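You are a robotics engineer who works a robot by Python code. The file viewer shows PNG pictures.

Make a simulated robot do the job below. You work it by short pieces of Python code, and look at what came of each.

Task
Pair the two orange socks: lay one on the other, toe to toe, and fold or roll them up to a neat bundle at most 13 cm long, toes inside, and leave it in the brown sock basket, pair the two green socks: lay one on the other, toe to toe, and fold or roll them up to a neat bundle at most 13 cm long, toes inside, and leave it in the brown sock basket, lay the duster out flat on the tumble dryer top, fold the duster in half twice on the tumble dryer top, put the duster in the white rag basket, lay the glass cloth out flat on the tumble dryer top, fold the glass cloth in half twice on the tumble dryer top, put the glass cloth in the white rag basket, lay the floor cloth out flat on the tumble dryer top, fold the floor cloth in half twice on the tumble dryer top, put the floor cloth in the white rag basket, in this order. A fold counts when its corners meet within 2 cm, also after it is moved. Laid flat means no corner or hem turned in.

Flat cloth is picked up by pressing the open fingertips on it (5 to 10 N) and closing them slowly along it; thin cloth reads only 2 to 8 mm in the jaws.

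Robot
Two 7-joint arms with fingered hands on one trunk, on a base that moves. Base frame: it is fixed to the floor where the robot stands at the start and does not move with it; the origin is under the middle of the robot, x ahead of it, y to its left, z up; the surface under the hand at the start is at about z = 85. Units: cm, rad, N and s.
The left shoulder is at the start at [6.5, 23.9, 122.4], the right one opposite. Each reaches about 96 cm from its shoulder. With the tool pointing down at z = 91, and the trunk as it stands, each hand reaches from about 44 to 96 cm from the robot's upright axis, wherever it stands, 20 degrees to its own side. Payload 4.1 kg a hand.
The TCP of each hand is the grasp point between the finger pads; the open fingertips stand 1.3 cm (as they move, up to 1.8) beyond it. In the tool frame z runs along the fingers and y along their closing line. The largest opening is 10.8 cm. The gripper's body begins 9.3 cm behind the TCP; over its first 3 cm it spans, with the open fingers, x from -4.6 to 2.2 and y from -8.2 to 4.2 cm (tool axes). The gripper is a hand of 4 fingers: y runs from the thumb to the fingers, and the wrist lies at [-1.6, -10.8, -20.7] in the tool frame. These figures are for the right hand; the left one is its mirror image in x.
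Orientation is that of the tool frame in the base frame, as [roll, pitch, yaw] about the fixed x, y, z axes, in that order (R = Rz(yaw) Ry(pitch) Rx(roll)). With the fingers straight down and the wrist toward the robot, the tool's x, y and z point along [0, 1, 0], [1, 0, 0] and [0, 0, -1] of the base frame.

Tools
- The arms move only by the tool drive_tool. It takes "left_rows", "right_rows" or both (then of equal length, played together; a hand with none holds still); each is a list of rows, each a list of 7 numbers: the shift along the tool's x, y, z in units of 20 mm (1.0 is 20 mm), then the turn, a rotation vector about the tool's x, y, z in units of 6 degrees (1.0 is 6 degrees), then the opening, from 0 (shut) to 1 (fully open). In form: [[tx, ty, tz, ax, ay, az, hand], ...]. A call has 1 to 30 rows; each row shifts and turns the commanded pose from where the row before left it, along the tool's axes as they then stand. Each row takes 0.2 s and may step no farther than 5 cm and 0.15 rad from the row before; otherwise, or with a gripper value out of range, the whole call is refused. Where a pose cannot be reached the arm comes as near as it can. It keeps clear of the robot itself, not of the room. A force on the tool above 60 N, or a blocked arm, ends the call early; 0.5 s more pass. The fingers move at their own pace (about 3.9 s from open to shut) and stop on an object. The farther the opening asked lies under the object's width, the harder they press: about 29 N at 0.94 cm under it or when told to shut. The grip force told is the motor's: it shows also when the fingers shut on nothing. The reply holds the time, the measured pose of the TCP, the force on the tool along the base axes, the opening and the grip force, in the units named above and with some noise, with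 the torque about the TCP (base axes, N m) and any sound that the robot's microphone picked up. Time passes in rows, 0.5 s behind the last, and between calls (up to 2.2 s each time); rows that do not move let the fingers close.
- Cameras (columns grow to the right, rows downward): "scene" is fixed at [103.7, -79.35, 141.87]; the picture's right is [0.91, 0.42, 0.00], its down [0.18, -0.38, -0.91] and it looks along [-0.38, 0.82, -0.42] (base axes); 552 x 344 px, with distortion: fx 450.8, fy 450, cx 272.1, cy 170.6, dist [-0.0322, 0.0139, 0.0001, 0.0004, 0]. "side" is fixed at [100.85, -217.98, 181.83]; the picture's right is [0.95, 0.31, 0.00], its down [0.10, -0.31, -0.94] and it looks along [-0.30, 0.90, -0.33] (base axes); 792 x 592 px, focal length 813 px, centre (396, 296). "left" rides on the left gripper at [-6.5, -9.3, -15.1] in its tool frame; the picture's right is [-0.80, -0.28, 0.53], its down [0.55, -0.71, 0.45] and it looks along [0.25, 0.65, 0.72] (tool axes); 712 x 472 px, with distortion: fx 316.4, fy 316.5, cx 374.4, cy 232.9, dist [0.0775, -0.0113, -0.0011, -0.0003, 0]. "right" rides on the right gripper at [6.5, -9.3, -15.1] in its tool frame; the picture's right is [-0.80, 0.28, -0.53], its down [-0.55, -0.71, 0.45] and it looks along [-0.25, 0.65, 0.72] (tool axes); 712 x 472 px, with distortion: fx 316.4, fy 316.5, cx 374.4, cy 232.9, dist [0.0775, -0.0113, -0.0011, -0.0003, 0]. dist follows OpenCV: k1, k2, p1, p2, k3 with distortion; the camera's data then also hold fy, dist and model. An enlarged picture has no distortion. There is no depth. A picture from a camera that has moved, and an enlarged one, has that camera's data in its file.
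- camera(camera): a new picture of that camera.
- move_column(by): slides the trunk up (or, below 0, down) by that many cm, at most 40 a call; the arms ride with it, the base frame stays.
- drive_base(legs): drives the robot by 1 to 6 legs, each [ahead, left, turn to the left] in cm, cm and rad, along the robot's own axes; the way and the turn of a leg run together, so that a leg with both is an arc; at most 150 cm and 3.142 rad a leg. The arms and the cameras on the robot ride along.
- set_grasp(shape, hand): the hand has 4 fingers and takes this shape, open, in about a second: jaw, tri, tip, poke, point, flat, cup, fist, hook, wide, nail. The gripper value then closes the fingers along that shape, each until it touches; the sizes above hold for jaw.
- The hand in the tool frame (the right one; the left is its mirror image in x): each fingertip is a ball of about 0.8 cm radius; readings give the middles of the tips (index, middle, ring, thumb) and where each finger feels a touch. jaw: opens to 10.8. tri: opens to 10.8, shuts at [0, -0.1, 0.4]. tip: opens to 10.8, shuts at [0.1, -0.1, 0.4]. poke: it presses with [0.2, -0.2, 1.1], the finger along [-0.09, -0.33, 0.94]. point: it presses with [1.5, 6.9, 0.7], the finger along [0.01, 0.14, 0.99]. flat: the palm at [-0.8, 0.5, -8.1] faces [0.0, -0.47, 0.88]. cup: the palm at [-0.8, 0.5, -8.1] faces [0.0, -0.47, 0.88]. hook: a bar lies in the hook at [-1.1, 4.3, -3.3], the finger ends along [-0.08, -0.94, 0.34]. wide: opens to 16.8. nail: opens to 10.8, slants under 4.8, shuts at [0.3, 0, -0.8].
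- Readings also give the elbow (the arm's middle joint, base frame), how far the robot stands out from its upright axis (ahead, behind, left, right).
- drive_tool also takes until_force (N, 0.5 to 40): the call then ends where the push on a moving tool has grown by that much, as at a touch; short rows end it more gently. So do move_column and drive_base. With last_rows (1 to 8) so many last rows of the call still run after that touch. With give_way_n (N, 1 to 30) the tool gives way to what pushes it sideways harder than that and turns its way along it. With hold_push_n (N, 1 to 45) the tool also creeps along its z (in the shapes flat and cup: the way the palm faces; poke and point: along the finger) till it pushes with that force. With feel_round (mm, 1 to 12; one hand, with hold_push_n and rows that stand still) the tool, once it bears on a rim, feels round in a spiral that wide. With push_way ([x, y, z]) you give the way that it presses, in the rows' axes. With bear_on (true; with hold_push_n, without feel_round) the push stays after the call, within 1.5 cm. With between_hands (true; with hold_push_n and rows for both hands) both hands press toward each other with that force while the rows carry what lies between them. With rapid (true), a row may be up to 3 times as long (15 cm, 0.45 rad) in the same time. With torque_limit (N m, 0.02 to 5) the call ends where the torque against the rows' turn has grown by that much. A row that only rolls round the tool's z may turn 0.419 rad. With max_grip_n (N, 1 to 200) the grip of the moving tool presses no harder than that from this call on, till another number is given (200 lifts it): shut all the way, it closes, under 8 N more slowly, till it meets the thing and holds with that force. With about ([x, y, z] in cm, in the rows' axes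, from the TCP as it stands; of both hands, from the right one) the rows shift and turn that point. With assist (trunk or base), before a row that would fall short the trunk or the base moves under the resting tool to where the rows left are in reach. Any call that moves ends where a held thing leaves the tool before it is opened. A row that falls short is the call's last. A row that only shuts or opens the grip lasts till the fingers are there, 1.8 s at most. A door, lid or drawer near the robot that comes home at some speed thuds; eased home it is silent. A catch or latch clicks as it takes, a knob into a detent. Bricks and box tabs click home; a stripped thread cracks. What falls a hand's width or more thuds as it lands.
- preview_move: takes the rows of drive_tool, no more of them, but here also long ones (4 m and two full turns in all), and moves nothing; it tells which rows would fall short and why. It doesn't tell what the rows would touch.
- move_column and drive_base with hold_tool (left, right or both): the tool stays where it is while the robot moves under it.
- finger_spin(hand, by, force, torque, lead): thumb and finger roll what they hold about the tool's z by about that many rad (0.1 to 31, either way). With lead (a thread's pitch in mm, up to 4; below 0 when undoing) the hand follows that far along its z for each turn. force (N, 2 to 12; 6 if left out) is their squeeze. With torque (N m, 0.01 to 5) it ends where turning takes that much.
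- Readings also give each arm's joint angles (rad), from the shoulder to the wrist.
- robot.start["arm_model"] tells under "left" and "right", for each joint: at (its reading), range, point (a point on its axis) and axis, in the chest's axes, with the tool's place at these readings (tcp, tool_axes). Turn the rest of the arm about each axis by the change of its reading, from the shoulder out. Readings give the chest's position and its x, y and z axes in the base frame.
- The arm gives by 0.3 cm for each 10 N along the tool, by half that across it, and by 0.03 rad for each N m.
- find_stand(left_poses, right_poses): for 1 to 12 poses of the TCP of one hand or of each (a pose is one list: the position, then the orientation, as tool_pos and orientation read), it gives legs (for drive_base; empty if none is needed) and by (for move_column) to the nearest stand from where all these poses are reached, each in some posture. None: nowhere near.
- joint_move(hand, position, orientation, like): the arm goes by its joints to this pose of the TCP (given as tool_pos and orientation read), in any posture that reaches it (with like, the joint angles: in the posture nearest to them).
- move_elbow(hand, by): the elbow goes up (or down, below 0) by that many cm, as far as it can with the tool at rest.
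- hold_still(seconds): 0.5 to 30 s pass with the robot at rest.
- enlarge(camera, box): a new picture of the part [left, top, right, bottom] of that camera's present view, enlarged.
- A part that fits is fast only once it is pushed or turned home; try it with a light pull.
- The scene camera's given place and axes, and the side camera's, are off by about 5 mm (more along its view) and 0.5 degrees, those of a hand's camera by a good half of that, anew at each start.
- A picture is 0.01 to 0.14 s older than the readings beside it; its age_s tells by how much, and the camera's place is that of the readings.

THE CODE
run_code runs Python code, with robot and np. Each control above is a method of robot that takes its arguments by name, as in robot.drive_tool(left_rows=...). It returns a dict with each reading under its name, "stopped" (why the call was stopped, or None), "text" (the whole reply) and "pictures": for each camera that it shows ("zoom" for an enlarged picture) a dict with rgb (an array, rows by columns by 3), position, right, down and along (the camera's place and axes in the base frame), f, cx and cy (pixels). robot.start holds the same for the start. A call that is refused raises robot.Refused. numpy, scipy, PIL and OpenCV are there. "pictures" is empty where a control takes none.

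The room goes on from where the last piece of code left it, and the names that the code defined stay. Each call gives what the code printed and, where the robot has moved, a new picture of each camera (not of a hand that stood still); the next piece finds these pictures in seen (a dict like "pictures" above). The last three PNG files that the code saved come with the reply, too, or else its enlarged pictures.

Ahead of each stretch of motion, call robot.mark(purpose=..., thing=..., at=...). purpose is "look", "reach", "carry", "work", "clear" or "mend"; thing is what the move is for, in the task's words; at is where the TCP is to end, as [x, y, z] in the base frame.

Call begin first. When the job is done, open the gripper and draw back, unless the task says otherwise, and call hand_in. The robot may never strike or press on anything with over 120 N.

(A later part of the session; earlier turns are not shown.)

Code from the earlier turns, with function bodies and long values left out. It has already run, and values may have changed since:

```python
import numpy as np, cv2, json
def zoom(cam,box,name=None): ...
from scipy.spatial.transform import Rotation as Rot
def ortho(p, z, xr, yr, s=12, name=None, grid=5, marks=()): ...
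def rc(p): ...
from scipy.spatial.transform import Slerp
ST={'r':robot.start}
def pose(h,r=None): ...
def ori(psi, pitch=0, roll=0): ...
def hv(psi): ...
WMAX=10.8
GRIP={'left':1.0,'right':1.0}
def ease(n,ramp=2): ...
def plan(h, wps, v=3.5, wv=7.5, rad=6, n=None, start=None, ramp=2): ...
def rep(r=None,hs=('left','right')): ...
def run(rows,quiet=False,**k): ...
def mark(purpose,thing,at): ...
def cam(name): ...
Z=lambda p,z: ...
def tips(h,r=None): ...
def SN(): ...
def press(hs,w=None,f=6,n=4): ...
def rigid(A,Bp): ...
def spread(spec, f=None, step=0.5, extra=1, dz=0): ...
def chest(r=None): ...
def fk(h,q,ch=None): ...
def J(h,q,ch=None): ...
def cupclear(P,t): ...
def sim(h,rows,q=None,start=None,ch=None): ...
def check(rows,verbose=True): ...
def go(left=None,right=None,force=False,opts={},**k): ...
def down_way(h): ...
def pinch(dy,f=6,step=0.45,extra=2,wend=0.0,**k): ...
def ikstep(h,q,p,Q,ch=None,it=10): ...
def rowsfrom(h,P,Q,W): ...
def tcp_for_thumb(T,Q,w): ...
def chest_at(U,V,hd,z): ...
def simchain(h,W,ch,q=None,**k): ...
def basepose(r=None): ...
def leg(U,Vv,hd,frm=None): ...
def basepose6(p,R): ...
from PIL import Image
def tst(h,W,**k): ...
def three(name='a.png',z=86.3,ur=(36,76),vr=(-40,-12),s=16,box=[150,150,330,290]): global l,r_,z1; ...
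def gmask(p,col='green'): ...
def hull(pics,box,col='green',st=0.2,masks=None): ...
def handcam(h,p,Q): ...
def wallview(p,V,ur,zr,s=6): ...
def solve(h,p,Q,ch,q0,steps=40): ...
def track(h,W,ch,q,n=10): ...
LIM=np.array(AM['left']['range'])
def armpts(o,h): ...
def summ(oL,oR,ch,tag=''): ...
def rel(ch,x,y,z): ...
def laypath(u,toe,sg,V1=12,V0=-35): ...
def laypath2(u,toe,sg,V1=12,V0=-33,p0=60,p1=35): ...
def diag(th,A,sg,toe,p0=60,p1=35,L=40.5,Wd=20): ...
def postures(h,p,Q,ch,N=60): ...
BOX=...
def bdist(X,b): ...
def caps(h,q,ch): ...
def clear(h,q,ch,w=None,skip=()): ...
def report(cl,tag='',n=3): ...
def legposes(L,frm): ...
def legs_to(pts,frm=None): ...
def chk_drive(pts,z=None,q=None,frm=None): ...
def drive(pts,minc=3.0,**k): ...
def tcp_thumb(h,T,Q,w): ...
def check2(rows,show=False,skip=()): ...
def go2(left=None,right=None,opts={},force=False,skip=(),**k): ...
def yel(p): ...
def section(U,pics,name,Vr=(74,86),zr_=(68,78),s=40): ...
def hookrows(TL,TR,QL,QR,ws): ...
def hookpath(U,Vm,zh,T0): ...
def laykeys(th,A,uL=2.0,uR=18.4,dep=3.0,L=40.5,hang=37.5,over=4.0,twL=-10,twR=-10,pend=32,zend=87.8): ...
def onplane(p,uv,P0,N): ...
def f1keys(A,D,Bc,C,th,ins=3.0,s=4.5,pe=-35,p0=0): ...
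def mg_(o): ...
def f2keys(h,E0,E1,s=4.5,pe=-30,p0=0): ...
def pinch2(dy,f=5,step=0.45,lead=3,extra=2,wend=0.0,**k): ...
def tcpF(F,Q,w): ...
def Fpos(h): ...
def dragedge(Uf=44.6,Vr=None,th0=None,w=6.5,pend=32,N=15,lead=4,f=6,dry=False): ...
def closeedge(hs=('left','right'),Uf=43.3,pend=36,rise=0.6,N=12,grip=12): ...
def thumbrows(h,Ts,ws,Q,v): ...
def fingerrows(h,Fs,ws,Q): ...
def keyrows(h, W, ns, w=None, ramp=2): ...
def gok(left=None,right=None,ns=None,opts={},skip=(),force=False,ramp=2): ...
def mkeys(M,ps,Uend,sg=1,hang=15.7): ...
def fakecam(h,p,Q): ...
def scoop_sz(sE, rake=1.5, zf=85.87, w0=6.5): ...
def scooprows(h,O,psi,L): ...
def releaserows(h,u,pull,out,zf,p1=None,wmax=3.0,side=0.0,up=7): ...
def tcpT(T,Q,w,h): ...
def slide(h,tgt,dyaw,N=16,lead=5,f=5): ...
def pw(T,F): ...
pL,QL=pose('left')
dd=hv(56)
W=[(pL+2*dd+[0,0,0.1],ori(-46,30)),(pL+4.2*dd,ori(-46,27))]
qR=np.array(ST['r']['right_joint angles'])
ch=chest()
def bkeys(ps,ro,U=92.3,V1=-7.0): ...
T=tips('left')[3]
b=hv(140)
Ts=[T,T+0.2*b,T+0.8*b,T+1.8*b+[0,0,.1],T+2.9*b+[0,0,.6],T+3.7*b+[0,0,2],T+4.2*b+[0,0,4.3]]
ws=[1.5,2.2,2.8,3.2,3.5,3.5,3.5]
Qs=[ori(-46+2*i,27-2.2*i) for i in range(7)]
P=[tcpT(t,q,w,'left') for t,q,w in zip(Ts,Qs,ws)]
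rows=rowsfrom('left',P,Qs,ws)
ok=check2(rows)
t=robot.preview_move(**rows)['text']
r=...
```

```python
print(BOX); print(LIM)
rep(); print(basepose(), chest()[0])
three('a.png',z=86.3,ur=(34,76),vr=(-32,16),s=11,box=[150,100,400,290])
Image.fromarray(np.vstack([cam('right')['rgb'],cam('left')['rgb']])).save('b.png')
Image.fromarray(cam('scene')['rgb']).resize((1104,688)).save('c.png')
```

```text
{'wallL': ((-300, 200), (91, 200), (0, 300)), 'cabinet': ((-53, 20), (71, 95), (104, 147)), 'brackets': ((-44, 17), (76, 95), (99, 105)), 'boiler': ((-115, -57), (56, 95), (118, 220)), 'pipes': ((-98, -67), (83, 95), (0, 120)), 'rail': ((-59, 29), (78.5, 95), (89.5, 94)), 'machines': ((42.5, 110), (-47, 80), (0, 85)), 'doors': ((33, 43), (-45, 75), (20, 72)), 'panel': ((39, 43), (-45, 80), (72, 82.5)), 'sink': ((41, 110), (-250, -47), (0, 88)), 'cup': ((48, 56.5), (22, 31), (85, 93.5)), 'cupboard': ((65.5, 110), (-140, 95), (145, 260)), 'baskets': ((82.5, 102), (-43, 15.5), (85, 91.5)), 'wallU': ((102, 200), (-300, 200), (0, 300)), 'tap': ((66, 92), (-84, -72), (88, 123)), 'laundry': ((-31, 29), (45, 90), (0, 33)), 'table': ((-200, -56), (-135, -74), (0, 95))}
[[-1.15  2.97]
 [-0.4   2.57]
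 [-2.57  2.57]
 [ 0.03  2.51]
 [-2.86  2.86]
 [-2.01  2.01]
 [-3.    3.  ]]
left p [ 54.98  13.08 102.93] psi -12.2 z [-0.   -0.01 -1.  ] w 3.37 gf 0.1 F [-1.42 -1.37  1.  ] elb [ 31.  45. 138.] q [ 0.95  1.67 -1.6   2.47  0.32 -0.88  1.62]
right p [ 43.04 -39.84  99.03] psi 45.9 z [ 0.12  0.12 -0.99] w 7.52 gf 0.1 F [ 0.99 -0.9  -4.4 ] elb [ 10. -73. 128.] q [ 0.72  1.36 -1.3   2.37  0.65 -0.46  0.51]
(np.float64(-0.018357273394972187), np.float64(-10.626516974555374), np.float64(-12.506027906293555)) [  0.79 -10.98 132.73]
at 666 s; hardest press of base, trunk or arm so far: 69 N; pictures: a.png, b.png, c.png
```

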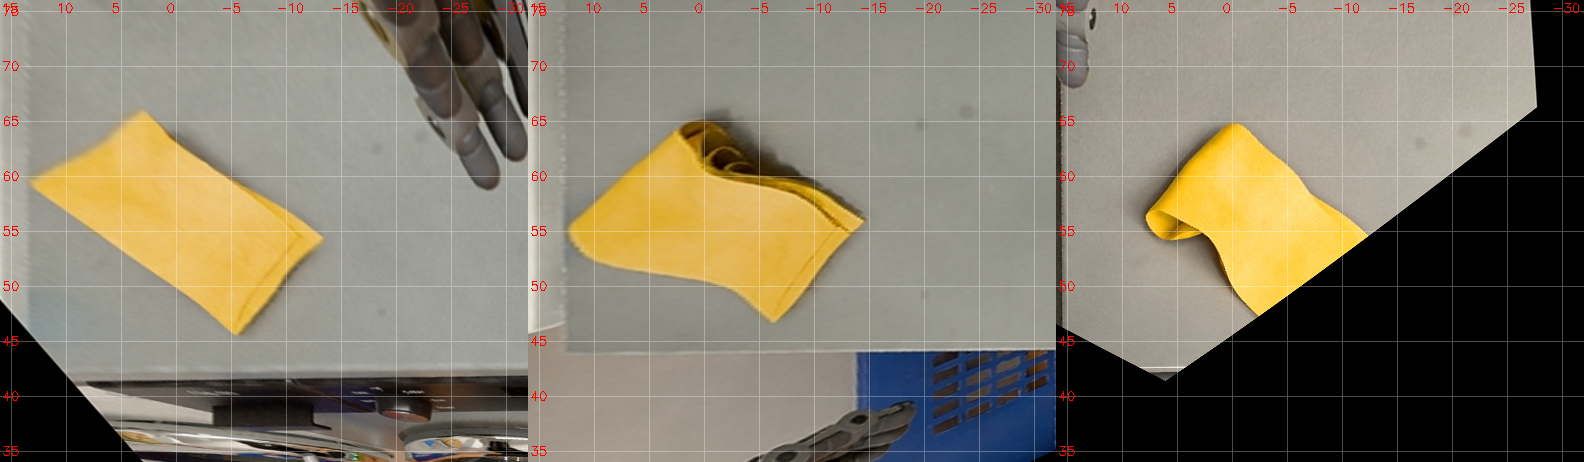

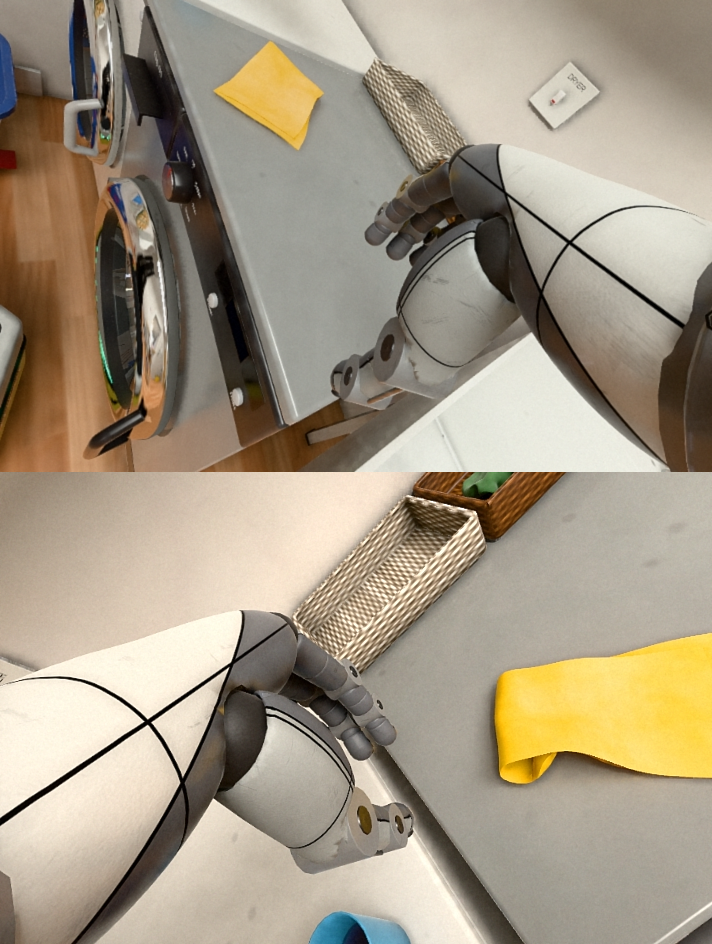

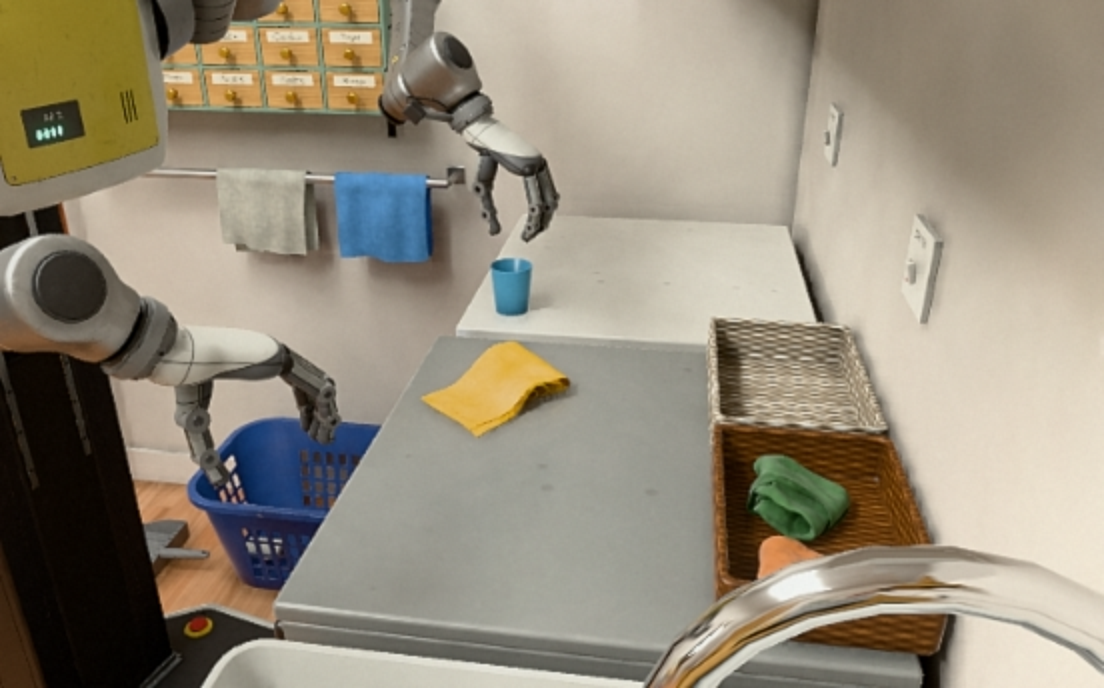

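```python
ps=46; Q=ori(ps,-2); w=6.5
E=np.array([50.5,-8.8,0]); F=Z(E+6.8*hv(ps),86.7); p=tcpF(F,Q,w); print(F,p)
mark('reach','duster',p)
r=go2(right=[(Z(p-[1.5,3,0],94.5),Q,w),(Z(p,90.5),Q,w),(p,Q,w)],rad=4)
print(tips('right'))
three('a.png',z=85.6,ur=(34,76),vr=(-32,16),s=11,box=[150,100,400,290])
```

```text
[55.22 -3.91 86.7 ] [52.42 -6.81 87.24]
 chk right n 14 margin 0.14(j4) err 0.00 elb [ 33. -47. 111.] q [ 0.93  0.31 -1.45  1.76  0.51 -0.99  0.77]
  clear right machines 8.5, sink 10.6, panel 13.7
right p [52.43 -6.81 87.38] psi 46.0 z [-0.02 -0.02 -1.  ] w 6.5 gf 0.1 F [ 0.81 -0.43 -1.5 ] elb [ 33. -47. 111.] q [ 0.93  0.32 -1.46  1.76  0.5  -0.98  0.78]
[[ 54.5   -3.31  86.9 ]
 [ 55.91  -4.69  86.87]
 [ 57.21  -5.8   87.29]
 [ 49.91 -10.06  87.16]]
at 669 s; hardest press of base, trunk or arm so far: 69 N; pictures: scene, right, side, a.png
```

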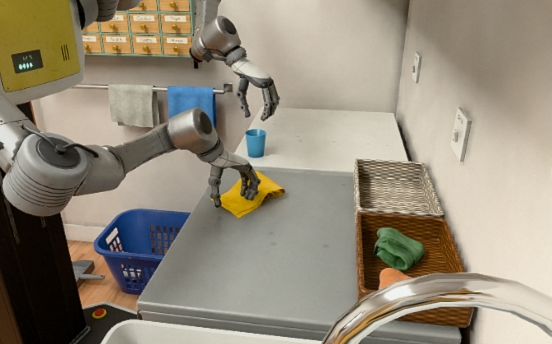

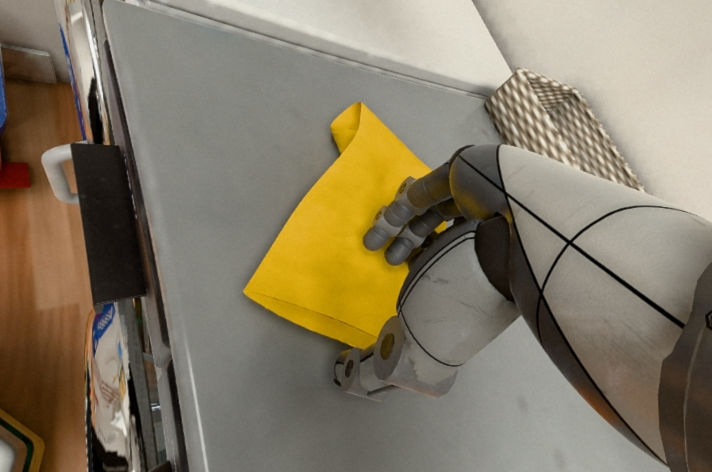

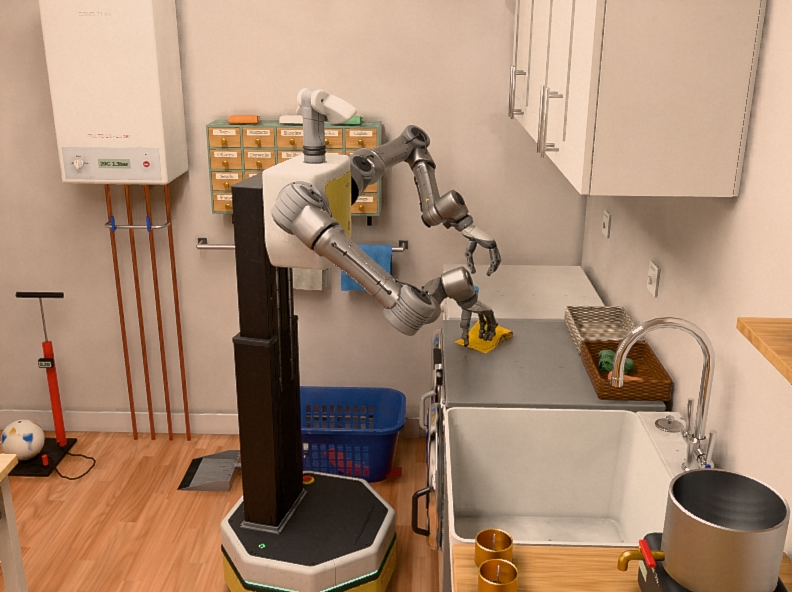

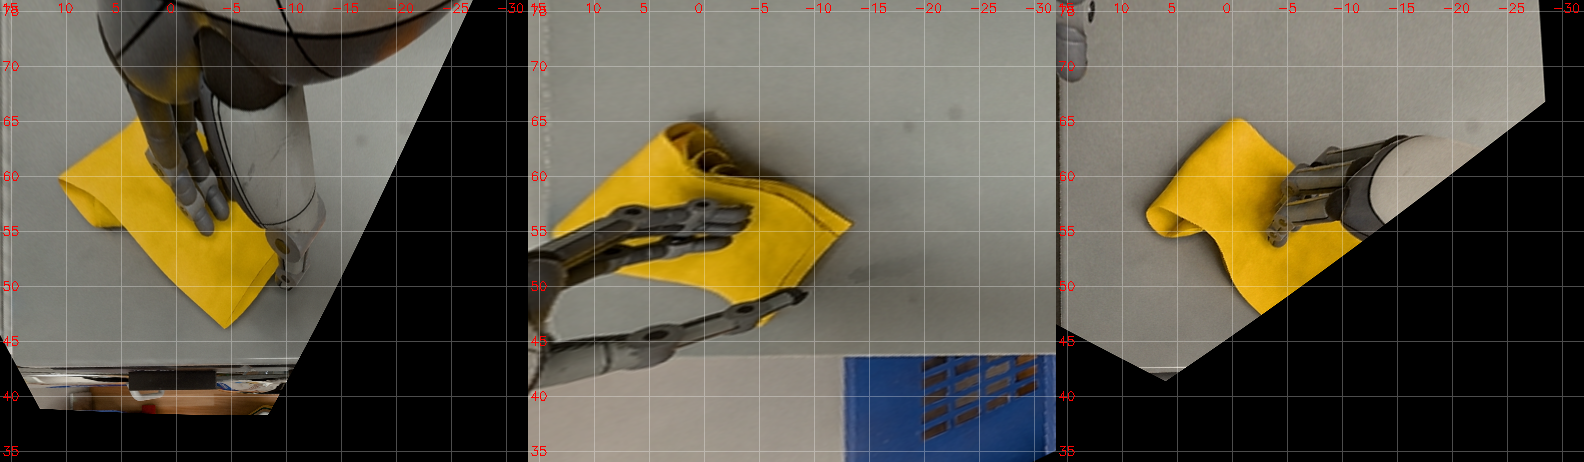

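```python
def drag1(h,Ft,ps1=None,pend=26,N=15,lead=4,f=5,pre=(0,0,0),dry=False,w=None):
    p0,Q0=pose(h); F=Fpos(h); loc=Q0.T@(F-p0); ps0=np.degrees(np.arctan2(Q0[1,1],Q0[0,1])); ps1=ps0 if ps1 is None else ps1
    pi0=np.degrees(np.arcsin(Q0[2,1])); w=GRIP[h]*WMAX if w is None else w
    F1=F+np.array(pre,float); ts=ease(N,3); Fs=[Z(F1[:2]+(np.array(Ft[:2])-F1[:2])*t,F1[2]) for t in ts]; pss=[ps0+(ps1-ps0)*t for t in ts]
    i0=next((i for i,(x,a) in enumerate(zip(Fs,pss)) if x[0]-(w+1.6)*np.cos(np.radians(a))<41.9),N-1); i0=max(i0,2)
    ext=max(1,int(np.ceil((pend-pi0)/6.5))-(N-i0)); M=N+ext
    Fs+= [Fs[-1]]*ext; pss+=[ps1]*ext
    Qs=[ori(a,pi0+(pend-pi0)*np.clip((i-i0+1)/(M-i0),0,1)) for i,a in enumerate(pss)]
    q=ori(ps0,pi0); P=[F1-q@loc]*lead+[x-k@loc for x,k in zip(Fs,Qs)]; Qs=[q]*lead+Qs
    rows=rowsfrom(h,P,Qs,[w]*len(P)); ok=check2(rows); t=robot.preview_move(**rows)['text']; print(t[:100],np.abs(np.array(rows[h+'_rows']))[:,:6].max(0).round(2))
    if ok and 'every row' in t and not dry: return run(rows,hold_push_n=f)
mark('work','duster',(42.5,-19.5,85))
r=drag1('right',(45.1,-16.6),ps1=43,pre=(0.4,0.4,0),pend=24)
print(tips('right'),Fpos('right'))
three('a.png',z=85.6,ur=(32,70),vr=(-36,8),s=12,box=[130,130,330,290])
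```

```text
chk right n 20 margin 0.40(j4) err 0.00 elb [ 10. -60. 104.] q [ 0.32  0.71 -1.29  2.02 -0.26 -0.49  0.88]
  clear right machines 6.1, panel 8.0, doors 11.1
every row is in reach
right fingertips at the last pose, as now bent (base frame): [[47.1, -3.4, 86. [0.08 0.7  0.17 0.71 0.02 0.04]
right p [ 42.3  -19.15  84.88] psi 42.9 z [ 0.3   0.28 -0.91] w 6.58 gf 0.1 F [ 2.39 -0.36  4.2 ] elb [  9. -59. 103.] q [ 0.28  0.68 -1.26  2.   -0.24 -0.47  0.82]
[[ 44.42 -15.9   86.19]
 [ 45.77 -17.13  86.21]
 [ 46.86 -18.65  86.56]
 [ 39.97 -21.91  82.89]] [ 45.09 -16.51  86.2 ]
at 674 s; hardest press of base, trunk or arm so far: 69 N; pictures: scene, right, side, a.png
```

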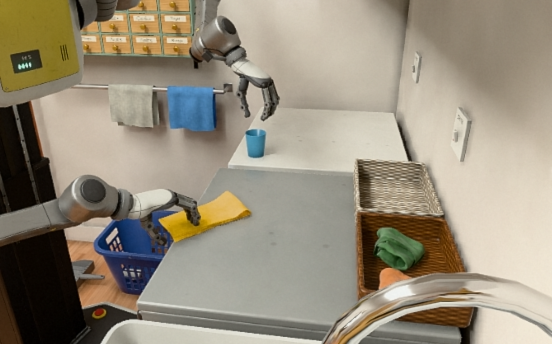

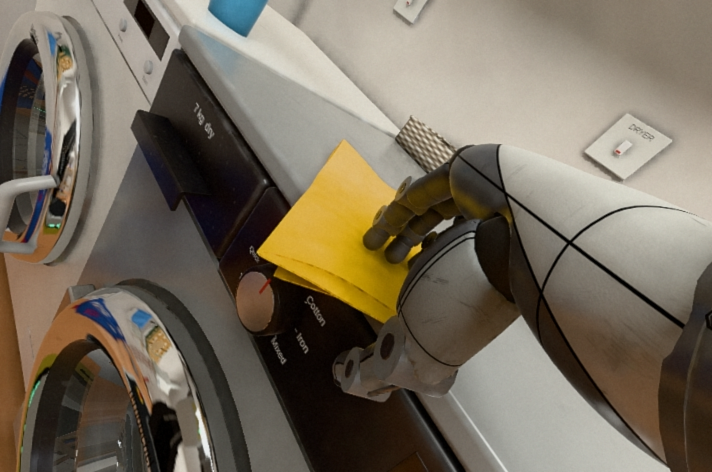

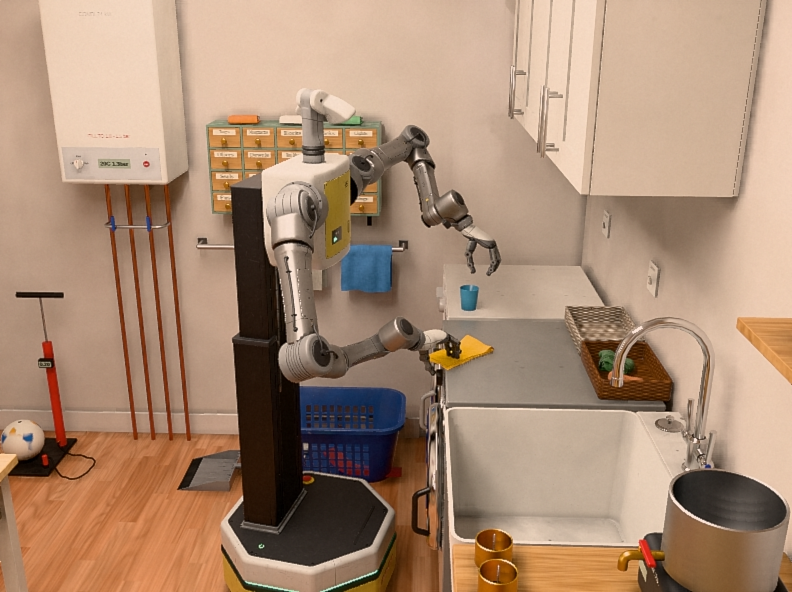

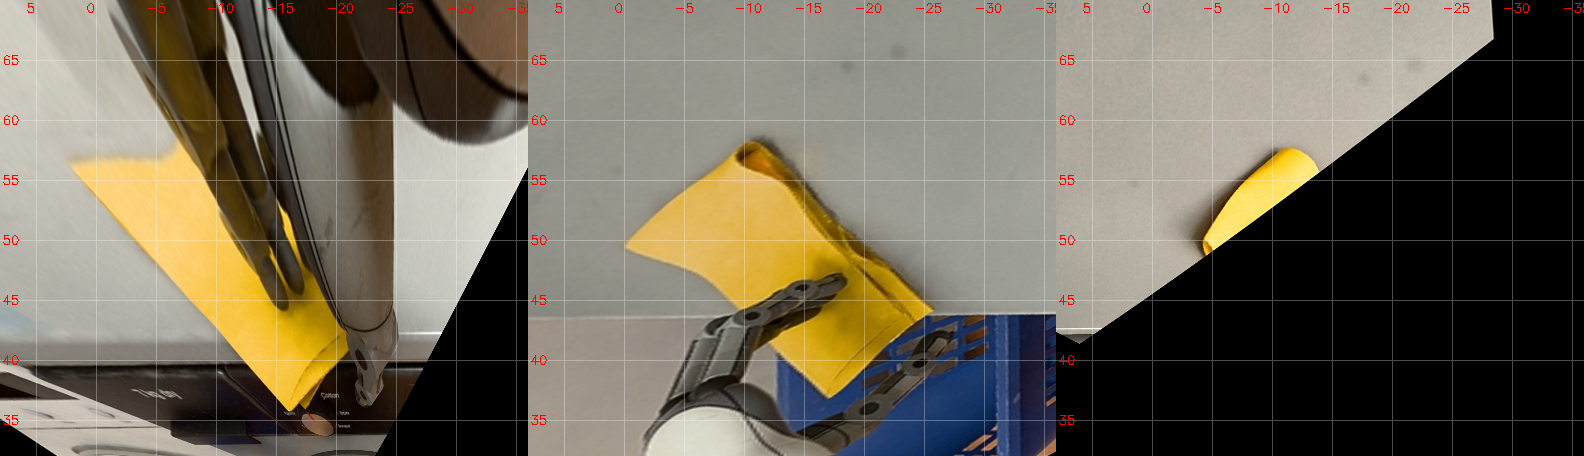

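```python
a=rc(zoom('right',[240,200,440,380],'a.png')); b=rc(zoom('scene',[145,180,260,260],'b.png')); c=rc(zoom('side',[405,315,505,385],'c.png')); print(a['rgb'].shape,b['rgb'].shape,c['rgb'].shape)
```

```text
(475, 712, 3) (347, 552, 3) (592, 792, 3)
at 674 s; hardest press of base, trunk or arm so far: 69 N; pictures: a.png, b.png, c.png
```

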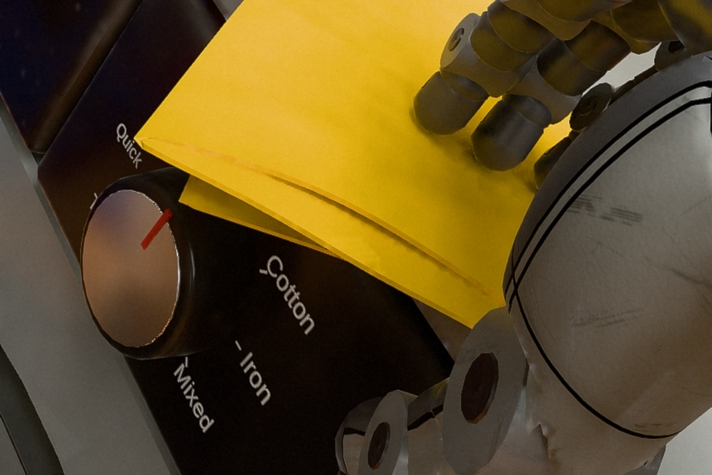

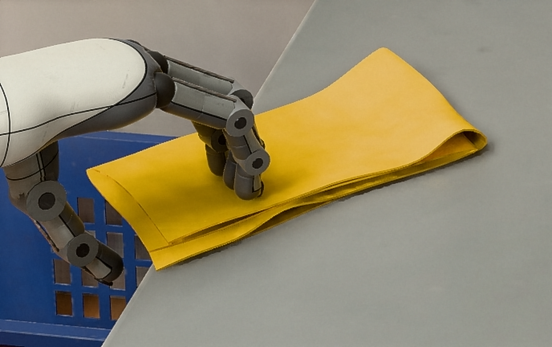

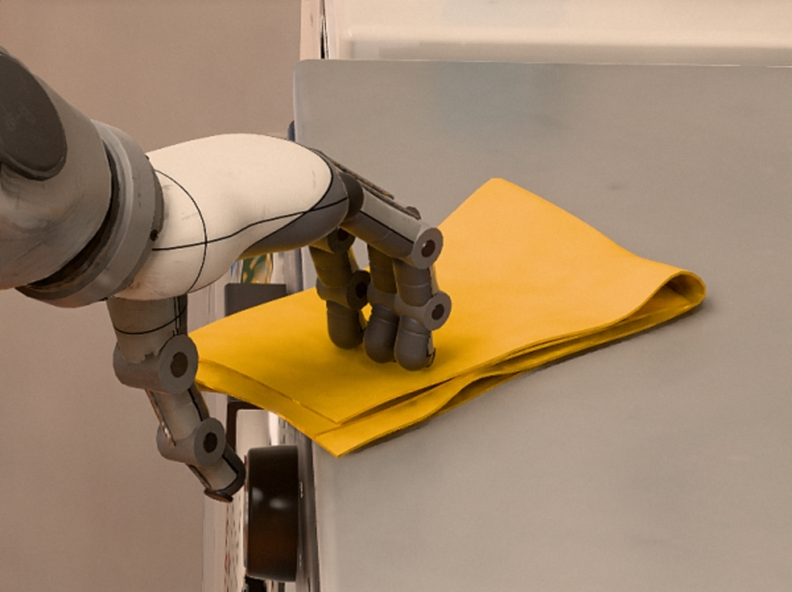

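```python
def scooprows2(h,O,psi,L,rolls):
    u=hv(psi); Qs=[ori(psi,x[2],ro) for x,ro in zip(L,rolls)]; ws=[x[3] for x in L]
    P=[Z(np.array(O)+u[:2]*x[0],x[1])+(x[3]/2+0.85)*q[:,1]-0.33*q[:,2] for x,q in zip(L,Qs)]
    return rowsfrom(h,P,Qs,ws),P
L=[pw((-2.0,82.2),(4.95,86.3)),pw((-1.3,81.9),(4.95,86.5)),pw((-0.7,81.9),(4.8,86.8)),(-0.2,82.2,49,4.9),(0,82.8,52,4.2),(0.1,83.5,54,3.6),(0.2,84.3,54,3.0),(0.4,85,53,2.4),(0.6,85.5,51,1.8),(0.7,85.8,49,1.2),(0.7,85.9,47,0.6),(0.7,86,45,0),(0.7,86,45,0),(0.7,86,45,0)]
print(np.round(L,1))
for ro in (-10,-15,-20,-25):
    rolls=[0,0,0]+list(np.linspace(0,ro,6)[1:])+[ro]*6
    rows,P=scooprows2('right',(41.45,-19.9),43,L,rolls); o=sim('right',rows['right_rows']); q=o[-1][0]
    o2=track('right',[((47,-14,97),ori(48,45,ro)),((55,-6,108),ori(55,45,ro))],chest(),q); q2=o2[-1][0]
    print('roll',ro,'scoop',np.round(mg_(o),2),'lift',np.round(mg_(o2),2))
    for bp in ((3,-3,22),(4,-5,15),(5,-3,10),(5,0,20),(5,-6,25)):
        for cz in (132.7,):
            ch=chest_at(bp[0]+.6,bp[1],bp[2],cz)
            for ps in (90,):
                o3=track('right',bkeys(ps,ro),ch,q2); print('   ',bp,cz,ps,np.round(mg_(o3),2),'q4min %.2f'%min(x[0][3] for x in o3),'elb',o3[-11][1][3].round(0),'wr',o3[-11][1][5].round(0))
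```

```text
[[-2.  82.2 30.5  6.5]
 [-1.3 81.9 36.4  6.2]
 [-0.7 81.9 41.7  5.8]
 [-0.2 82.2 49.   4.9]
 [ 0.  82.8 52.   4.2]
 [ 0.1 83.5 54.   3.6]
 [ 0.2 84.3 54.   3. ]
 [ 0.4 85.  53.   2.4]
 [ 0.6 85.5 51.   1.8]
 [ 0.7 85.8 49.   1.2]
 [ 0.7 85.9 47.   0.6]
 [ 0.7 86.  45.   0. ]
 [ 0.7 86.  45.   0. ]
 [ 0.7 86.  45.   0. ]]
roll -10 scoop [0.   0.59 4.  ] lift [0.   0.47 4.  ]
    (3, -3, 22) 132.7 90 [23.13  0.    3.  ] q4min 0.03 elb [ 56. -24. 119.] wr [ 89. -22. 109.]
    (4, -5, 15) 132.7 90 [24.5  0.   3. ] q4min 0.03 elb [ 52. -25. 114.] wr [ 85. -21. 106.]
    (5, -3, 10) 132.7 90 [47.36  0.    3.  ] q4min 0.03 elb [ 54. -25. 120.] wr [ 88. -22. 117.]
    (5, 0, 20) 132.7 90 [1.65 0.   3.  ] q4min 0.03 elb [ 55. -21. 115.] wr [ 89. -20. 108.]
    (5, -6, 25) 132.7 90 [0.05 0.22 4.  ] q4min 0.25 elb [ 58. -26. 118.] wr [ 90. -22. 107.]
roll -15 scoop [0.   0.59 4.  ] lift [0.   0.46 4.  ]
    (3, -3, 22) 132.7 90 [1.16 0.   3.  ] q4min 0.03 elb [ 55. -24. 118.] wr [ 88. -22. 107.]
    (4, -5, 15) 132.7 90 [12.26  0.    3.  ] q4min 0.03 elb [ 55. -24. 119.] wr [ 87. -19. 108.]
    (5, -3, 10) 132.7 90 [23.82  0.    3.  ] q4min 0.03 elb [ 50. -24. 112.] wr [ 82. -20. 101.]
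    (5, 0, 20) 132.7 90 [0.07 0.21 4.  ] q4min 0.24 elb [ 56. -23. 118.] wr [ 88. -22. 106.]
    (5, -6, 25) 132.7 90 [0.   0.41 4.  ] q4min 0.58 elb [ 59. -30. 120.] wr [ 89. -22. 106.]
roll -20 scoop [0.   0.54 2.  ] lift [0.   0.46 4.  ]
    (3, -3, 22) 132.7 90 [0.   0.31 4.  ] q4min 0.34 elb [ 55. -26. 118.] wr [ 87. -22. 106.]
    (4, -5, 15) 132.7 90 [1.56 0.   3.  ] q4min 0.03 elb [ 54. -25. 118.] wr [ 86. -22. 106.]
    (5, -3, 10) 132.7 90 [4.59 0.   3.  ] q4min 0.03 elb [ 52. -25. 116.] wr [ 85. -22. 106.]
    (5, 0, 20) 132.7 90 [0.   0.39 4.  ] q4min 0.59 elb [ 57. -28. 120.] wr [ 87. -22. 106.]
    (5, -6, 25) 132.7 90 [0.   0.41 4.  ] q4min 0.77 elb [ 59. -33. 121.] wr [ 87. -22. 106.]
roll -25 scoop [0.   0.45 2.  ] lift [0.   0.47 4.  ]
    (3, -3, 22) 132.7 90 [0.   0.42 4.  ] q4min 0.64 elb [ 55. -30. 120.] wr [ 85. -22. 105.]
    (4, -5, 15) 132.7 90 [0.   0.34 4.  ] q4min 0.37 elb [ 54. -27. 118.] wr [ 85. -22. 105.]
    (5, -3, 10) 132.7 90 [0.12 0.   3.  ] q4min 0.31 elb [ 53. -25. 119.] wr [ 85. -22. 105.]
    (5, 0, 20) 132.7 90 [0.   0.39 4.  ] q4min 0.77 elb [ 56. -31. 121.] wr [ 85. -22. 105.]
    (5, -6, 25) 132.7 90 [0.   0.41 4.  ] q4min 0.91 elb [ 58. -35. 122.] wr [ 85. -22. 105.]
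at 674 s; hardest press of base, trunk or arm so far: 69 N; pictures: none, as the robot has not moved
```

```python
ro=-22
rolls=[0,0,0]+list(np.linspace(0,ro,6)[1:])+[ro]*6
rows,P=scooprows2('right',(41.45,-19.9),43,L,rolls)
print(np.abs(np.array(rows['right_rows']))[:,:6].max(0))
ok=check2(rows); t=robot.preview_move(**rows)['text']; print(t[:60])
if ok and 'every row' in t:
    mark('reach','duster',P[-1]); r=run(rows,max_grip_n=12)
print(tips('right'))
a=rc(zoom('right',[240,170,480,380],'a.png')); b=rc(zoom('scene',[145,170,260,260],'b.png')); c=rc(zoom('side',[405,310,505,385],'c.png'))
```

```text
[0.03 0.2  0.22 1.22 0.73 0.12]
 chk right n 14 margin 0.51(j2) err 0.00 elb [-10. -38.  96.] q [-0.35  0.2  -0.72  1.84 -0.7   0.03  0.37]
  clear right machines 3.9, panel 4.6, doors 9.3
every row is in reach
right fingertips at the last pose, as 
right p [ 42.12 -19.11  86.61] psi 42.8 z [ 0.73  0.17 -0.66] w 0.0 gf 8.8 F [ 2.02  0.16 -3.  ] elb [-10. -38.  96.] q [-0.35  0.2  -0.72  1.84 -0.66  0.03  0.33]
[[ 42.66 -17.81  86.44]
 [ 43.23 -19.65  86.83]
 [ 43.4  -21.46  87.34]
 [ 41.72 -19.78  85.2 ]]
at 678 s; hardest press of base, trunk or arm so far: 69 N; pictures: scene, right, side, a.png, b.png, c.png
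```

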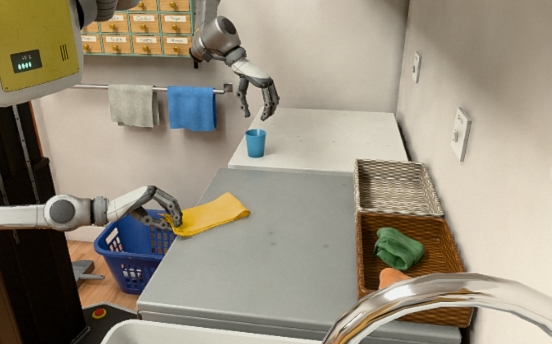

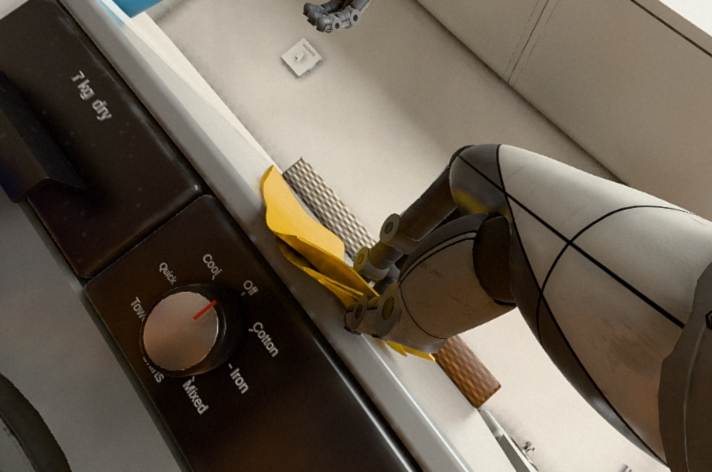

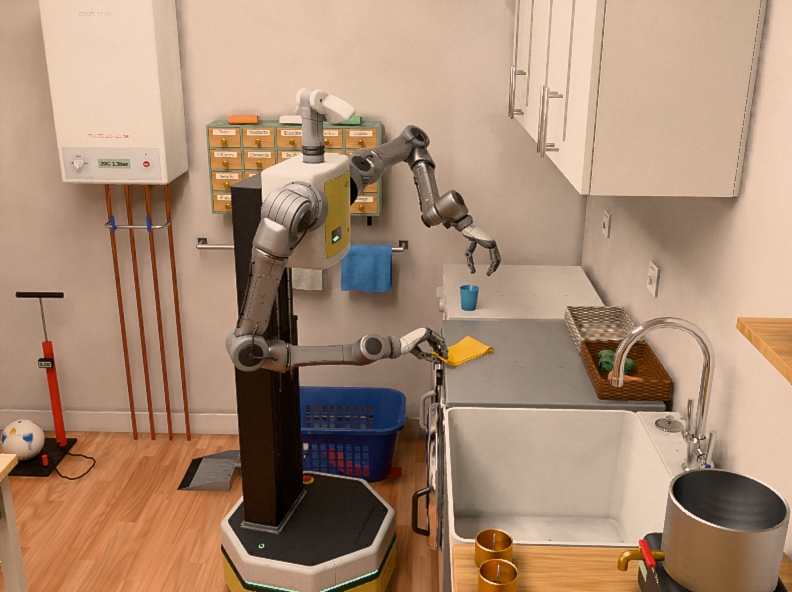

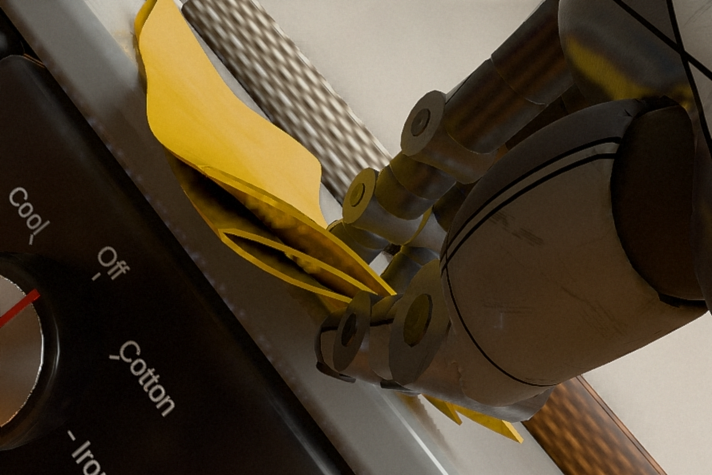

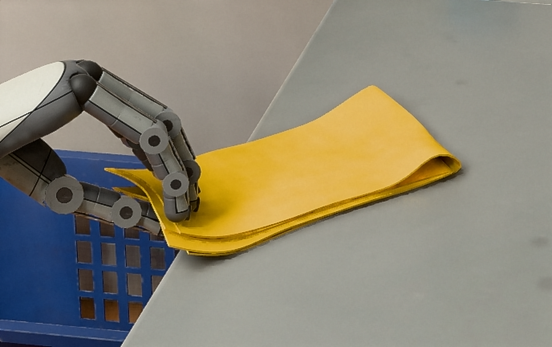

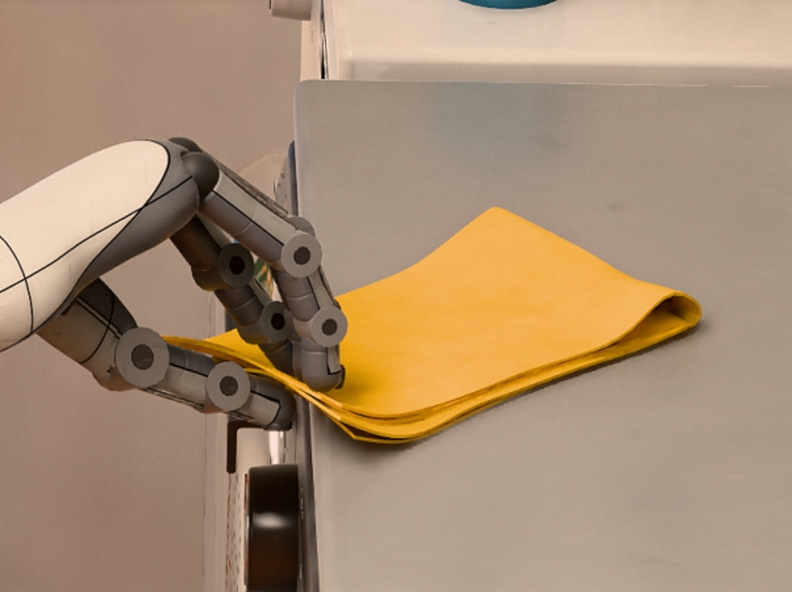

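```python
print(np.array(ST['r']['right_fingertips'])); print([l for l in ST['r']['text'].split('\n') if 'ouch' in l])
ch=chest(); qL=ST['r']['left_joint angles']; hd=basepose()[2]
for (x,y,z,pit,tw) in [(48,22,112,62,0),(52,22,112,62,0),(52,18,112,80,0),(55,15,115,90,0),(55,22,115,70,0),(58,20,115,100,0)]:
    p=rel(ch,x,y,z); o=track('left',[(p,ori(hd+tw,pit,-17))],ch,qL,n=20); q=o[-1][0]
    c2=chest_at(4.5,-4.8,22,132.7); cl=clear('left',q,c2); P,_,tc,_=fk('left',q,c2)
    print((x,y,z,pit),np.round(mg_(o),2),'q',q,'elb',o[-1][1][3].round(0),'-> elb',P[3].round(0),'tcp',tc.round(0),sorted([(round(v,1),k) for k,v in cl.items()])[:2])
    c3=chest_at(0,0,0,87); o3=track('left',[((70,9,70),ori(0,130,-17))],c3,q,n=20); print('      rail',np.round(mg_(o3),2),o3[-1][0],o3[-1][1][3].round(0))
```

```text
[[ 0.93  0.78  0.73]
 [-1.01  0.47  0.58]
 [-2.77  0.05  0.05]
 [-0.03 -1.53  0.51]]
[]
(48, 22, 112, 62) [0.   0.02 4.  ] q [ 0.5   1.35 -1.44  2.31 -1.28 -1.24  2.33] elb [ 32.  43. 124.] -> elb [ -0.  57. 124.] tcp [ 41.  34. 112.] [(np.float64(5.3), 'cabinet'), (np.float64(17.3), 'cup')]
      rail [0.   0.19 7.  ] [ 0.91  0.45 -1.28  0.75 -1.99 -1.79  2.82] [39. 33. 67.]
(52, 22, 112, 62) [0.   0.04 4.  ] q [ 0.55  1.32 -1.4   2.24 -1.21 -1.17  2.36] elb [ 33.  42. 124.] -> elb [  1.  57. 124.] tcp [ 44.  35. 112.] [(np.float64(5.2), 'cabinet'), (np.float64(16.3), 'cup')]
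      rail [0.   0.19 7.  ] [ 0.9   0.45 -1.27  0.75 -2.   -1.79  2.82] [39. 33. 67.]
(52, 18, 112, 80) [0.   0.04 4.  ] q [ 0.56  1.11 -1.42  2.05 -1.51 -1.35  2.35] elb [ 35.  38. 118.] -> elb [  6.  55. 118.] tcp [ 46.  31. 112.] [(np.float64(7.4), 'cabinet'), (np.float64(14.9), 'cup')]
      rail [0.   0.19 7.  ] [ 0.91  0.45 -1.28  0.75 -1.98 -1.79  2.81] [39. 33. 67.]
(55, 15, 115, 90) [0.   0.03 4.  ] q [ 0.65  1.   -1.4   1.94 -1.58 -1.39  2.33] elb [ 38.  34. 116.] -> elb [ 10.  54. 116.] tcp [ 50.  30. 115.] [(np.float64(8.7), 'cabinet'), (np.float64(14.7), 'cup')]
      rail [0.   0.19 7.  ] [ 0.92  0.45 -1.3   0.75 -1.97 -1.8   2.81] [39. 33. 67.]
(55, 22, 115, 70) [0.   0.04 4.  ] q [ 0.6   1.29 -1.35  2.15 -1.28 -1.18  2.4 ] elb [ 34.  41. 124.] -> elb [  3.  57. 124.] tcp [ 47.  36. 115.] [(np.float64(5.2), 'cabinet'), (np.float64(18.2), 'brackets')]
      rail [0.   0.18 7.  ] [ 0.9   0.45 -1.26  0.75 -2.   -1.79  2.82] [39. 33. 67.]
(58, 20, 115, 100) [0.   0.05 4.  ] q [ 0.64  1.03 -1.33  1.72 -1.73 -1.46  2.56] elb [ 38.  35. 117.] -> elb [  9.  54. 117.] tcp [ 51.  36. 115.] [(np.float64(8.2), 'cabinet'), (np.float64(11.2), 'cup')]
      rail [0.   0.18 7.  ] [ 0.9   0.45 -1.26  0.75 -2.01 -1.78  2.82] [39. 33. 67.]
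at 678 s; hardest press of base, trunk or arm so far: 69 N; pictures: none, as the robot has not moved
```

```python
ch=chest(); hd=basepose()[2]
KR=[((43.5,-18,91),ori(44,45,ro),0),((49,-14,102),ori(50,45,ro),0),((55,-10,109.5),ori(56,45,ro),0)]
p1=rel(ch,55,17,114); p0,Q0=pose('left'); sl=Slerp([0,1],Rot.from_matrix([Q0,ori(hd,85,-17)]))
KL=[(p0+(p1-p0)*t,sl(t).as_matrix(),3.5) for t in (0.25,0.63,1)]
print(p1)
mark('carry','duster',KR[-1][0])
r=gok(left=KL,right=KR,ns=[4,6,6],force=False)
a=rc(zoom('scene',[130,90,330,250],'a.png'))
```

```text
[ 58.02  -6.05 114.  ]
 chk left n 18 margin 0.04(j4) err 0.00 elb [ 37.  36. 118.] q [ 0.62  1.06 -1.39  1.99 -1.52 -1.35  2.35]
  clear left cup 11.6, machines 13.4, panel 15.6
 chk right n 18 margin 0.36(j4) err 0.00 elb [ 20. -49. 101.] q [ 0.48  0.35 -1.01  2.12 -0.18 -0.68  0.47]
  clear right machines 7.4, panel 7.5, doors 13.5
  step 2.3 cm 5.5 deg
left p [ 58.12  -6.22 113.9 ] psi -13.3 z [ 0.87 -0.49 -0.09] w 3.37 gf 0.0 F [-3.73 -1.45  2.1 ] elb [ 38.  36. 118.] q [ 0.63  1.06 -1.41  1.99 -1.51 -1.36  2.34]
right p [ 55.06  -9.86 109.3 ] psi 56.2 z [ 0.67  0.33 -0.66] w 0.0 gf 12.2 F [ 0.62 -0.38 -4.8 ] elb [ 20. -49. 101.] q [ 0.48  0.35 -1.01  2.12 -0.17 -0.69  0.46]
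at 683 s; hardest press of base, trunk or arm so far: 69 N; pictures: scene, right, left, side, a.png
```

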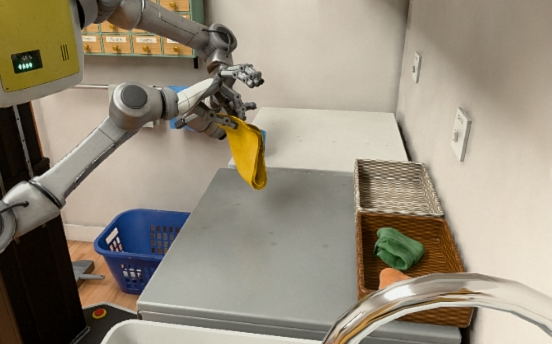

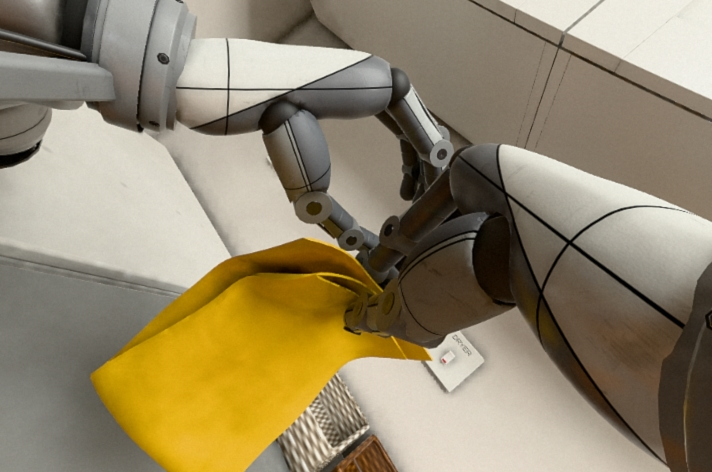

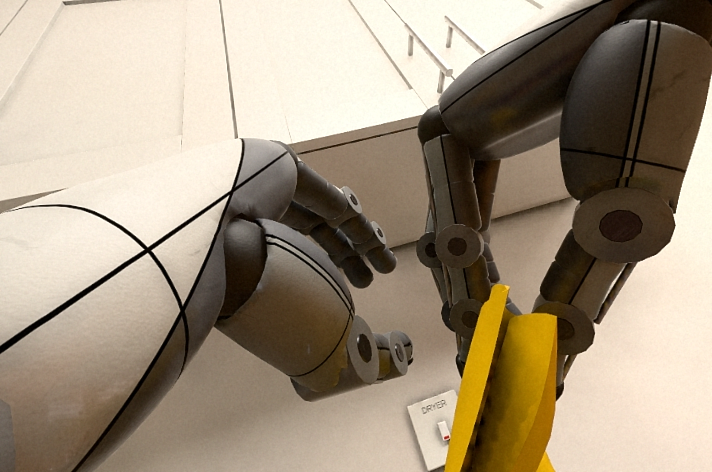

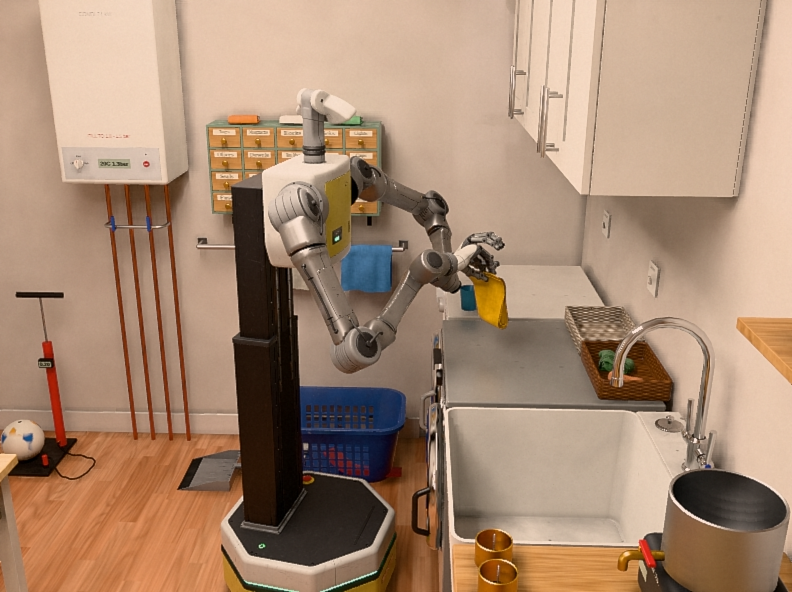

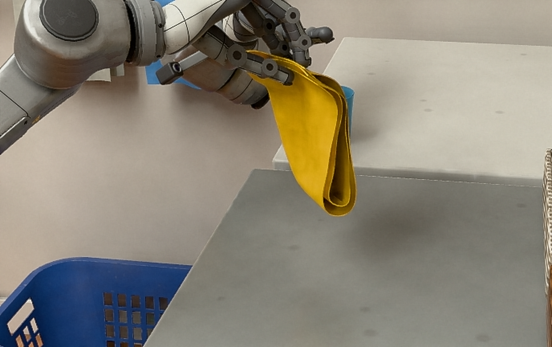

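```python
def handgap(qL,qR,ch,wL=4,wR=4):
    out=[]
    for h,q,w in (('left',qL,wL),('right',qR,wR)):
        X,rd,tc,R=caps(h,q,ch); sx=1 if h=='right' else -1
        F=np.array([tc+R@v for v in ([0,w/2+.8,.3],[-2.8*sx,w/2+.8,0],[0,-w/2-.8,.3],[-1*sx,w/2+3.2,-5],[0,-w/2-2.5,-4])])
        out.append((np.vstack([X[4:],F]),np.r_[rd[4:],[.8,.8,.8,2.5,1.5]]))
    (A,ra),(Bb,rb)=out
    return (np.linalg.norm(A[:,None]-Bb[None],axis=2)-ra[:,None]-rb[None]).min()
def check2(rows,show=False,skip=()):
    ch=chest(); ok=True; O={}
    for k,rw in rows.items():
        h=k.split('_')[0]; o=sim(h,rw); O[h]=o; qs=np.array([x[0] for x in o]); mg=np.minimum(qs-LIM[:,0],LIM[:,1]-qs).min(0)
        print(' chk',h,'n',len(rw),'margin %.2f(j%d) err %.2f'%(mg.min(),mg.argmin()+1,max(x[3] for x in o)),'elb',o[-1][1][3].round(0),'q',o[-1][0])
        m=report([clear(h,x[0],ch,w=r[6]*WMAX,skip=skip) for x,r in zip(o,rw)],h); ok&=m>1.5
    n=len(next(iter(rows.values())))
    g=[handgap(*[O[h][i][0] if h in O else np.array(ST['r'][h+'_joint angles']) for h in ('left','right')],ch,*[rows[h+'_rows'][i][6]*WMAX if h in O else GRIP[h]*WMAX for h in ('left','right')]) for i in range(n)]
    print('  hands apart %.1f (row %d)'%(min(g),int(np.argmin(g)))); ok&=(min(g)>1.0 or 'hands' in skip)
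    return ok
print('gap now',handgap(ST['r']['left_joint angles'],ST['r']['right_joint angles'],chest(),3.4,0))
def chk_hold(pts,h='right'):
    f=basepose(); PS=legposes(legs_to(pts,f),f); z=chest()[0][2]; p,Q=pose(h); q=np.array(ST['r'][h+'_joint angles']); o=[]; cl=[]; g=[]; oh='left' if h=='right' else 'right'; qo=np.array(ST['r'][oh+'_joint angles']); cl2=[]
    for u,v,hd in PS:
        ch=chest_at(u+.6*np.cos(np.radians(hd)),v+.6*np.sin(np.radians(hd)),hd,z); q,e=ikstep(h,q,p,Q,ch,it=8); o.append((q,None,None,e)); cl.append(clear(h,q,ch)); cl2.append(clear(oh,qo,ch))
        g.append(handgap(*((qo,q) if h=='right' else (q,qo)),ch,GRIP['left']*WMAX,GRIP['right']*WMAX))
    print('hold',np.round(mg_(o),2),q); report(cl,h); report(cl2,oh); print('  gap',np.round(g[:6],1),min(g)); return q,ch
q,ch=chk_hold([(4,-5,21)])
o3=track('right',bkeys(90,ro),ch,q); print(np.round(mg_(o3),2),o3[-11][0])
report([clear('right',x[0],ch) for x in o3],n=5)
```

```text
gap now 2.742217416335305
hold [0. 0. 4.] [-0.26  0.86 -0.52  2.51 -0.59 -0.63  0.86]
  clear right sink 14.2, panel 16.7, machines 17.3
  clear left cabinet 7.8, cup 10.3, machines 13.5
  gap [ 4.1  5.8  7.5  9.3 11.  12.8] 4.112417081456814
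[0.   0.04 4.  ] [ 0.99  0.71 -1.61  0.51 -0.01  0.73  0.88]
  clear  baskets 2.4, wallU 6.3, sink 8.8, machines 8.9, cupboard 13.2
at 683 s; hardest press of base, trunk or arm so far: 69 N; pictures: none, as the robot has not moved
```

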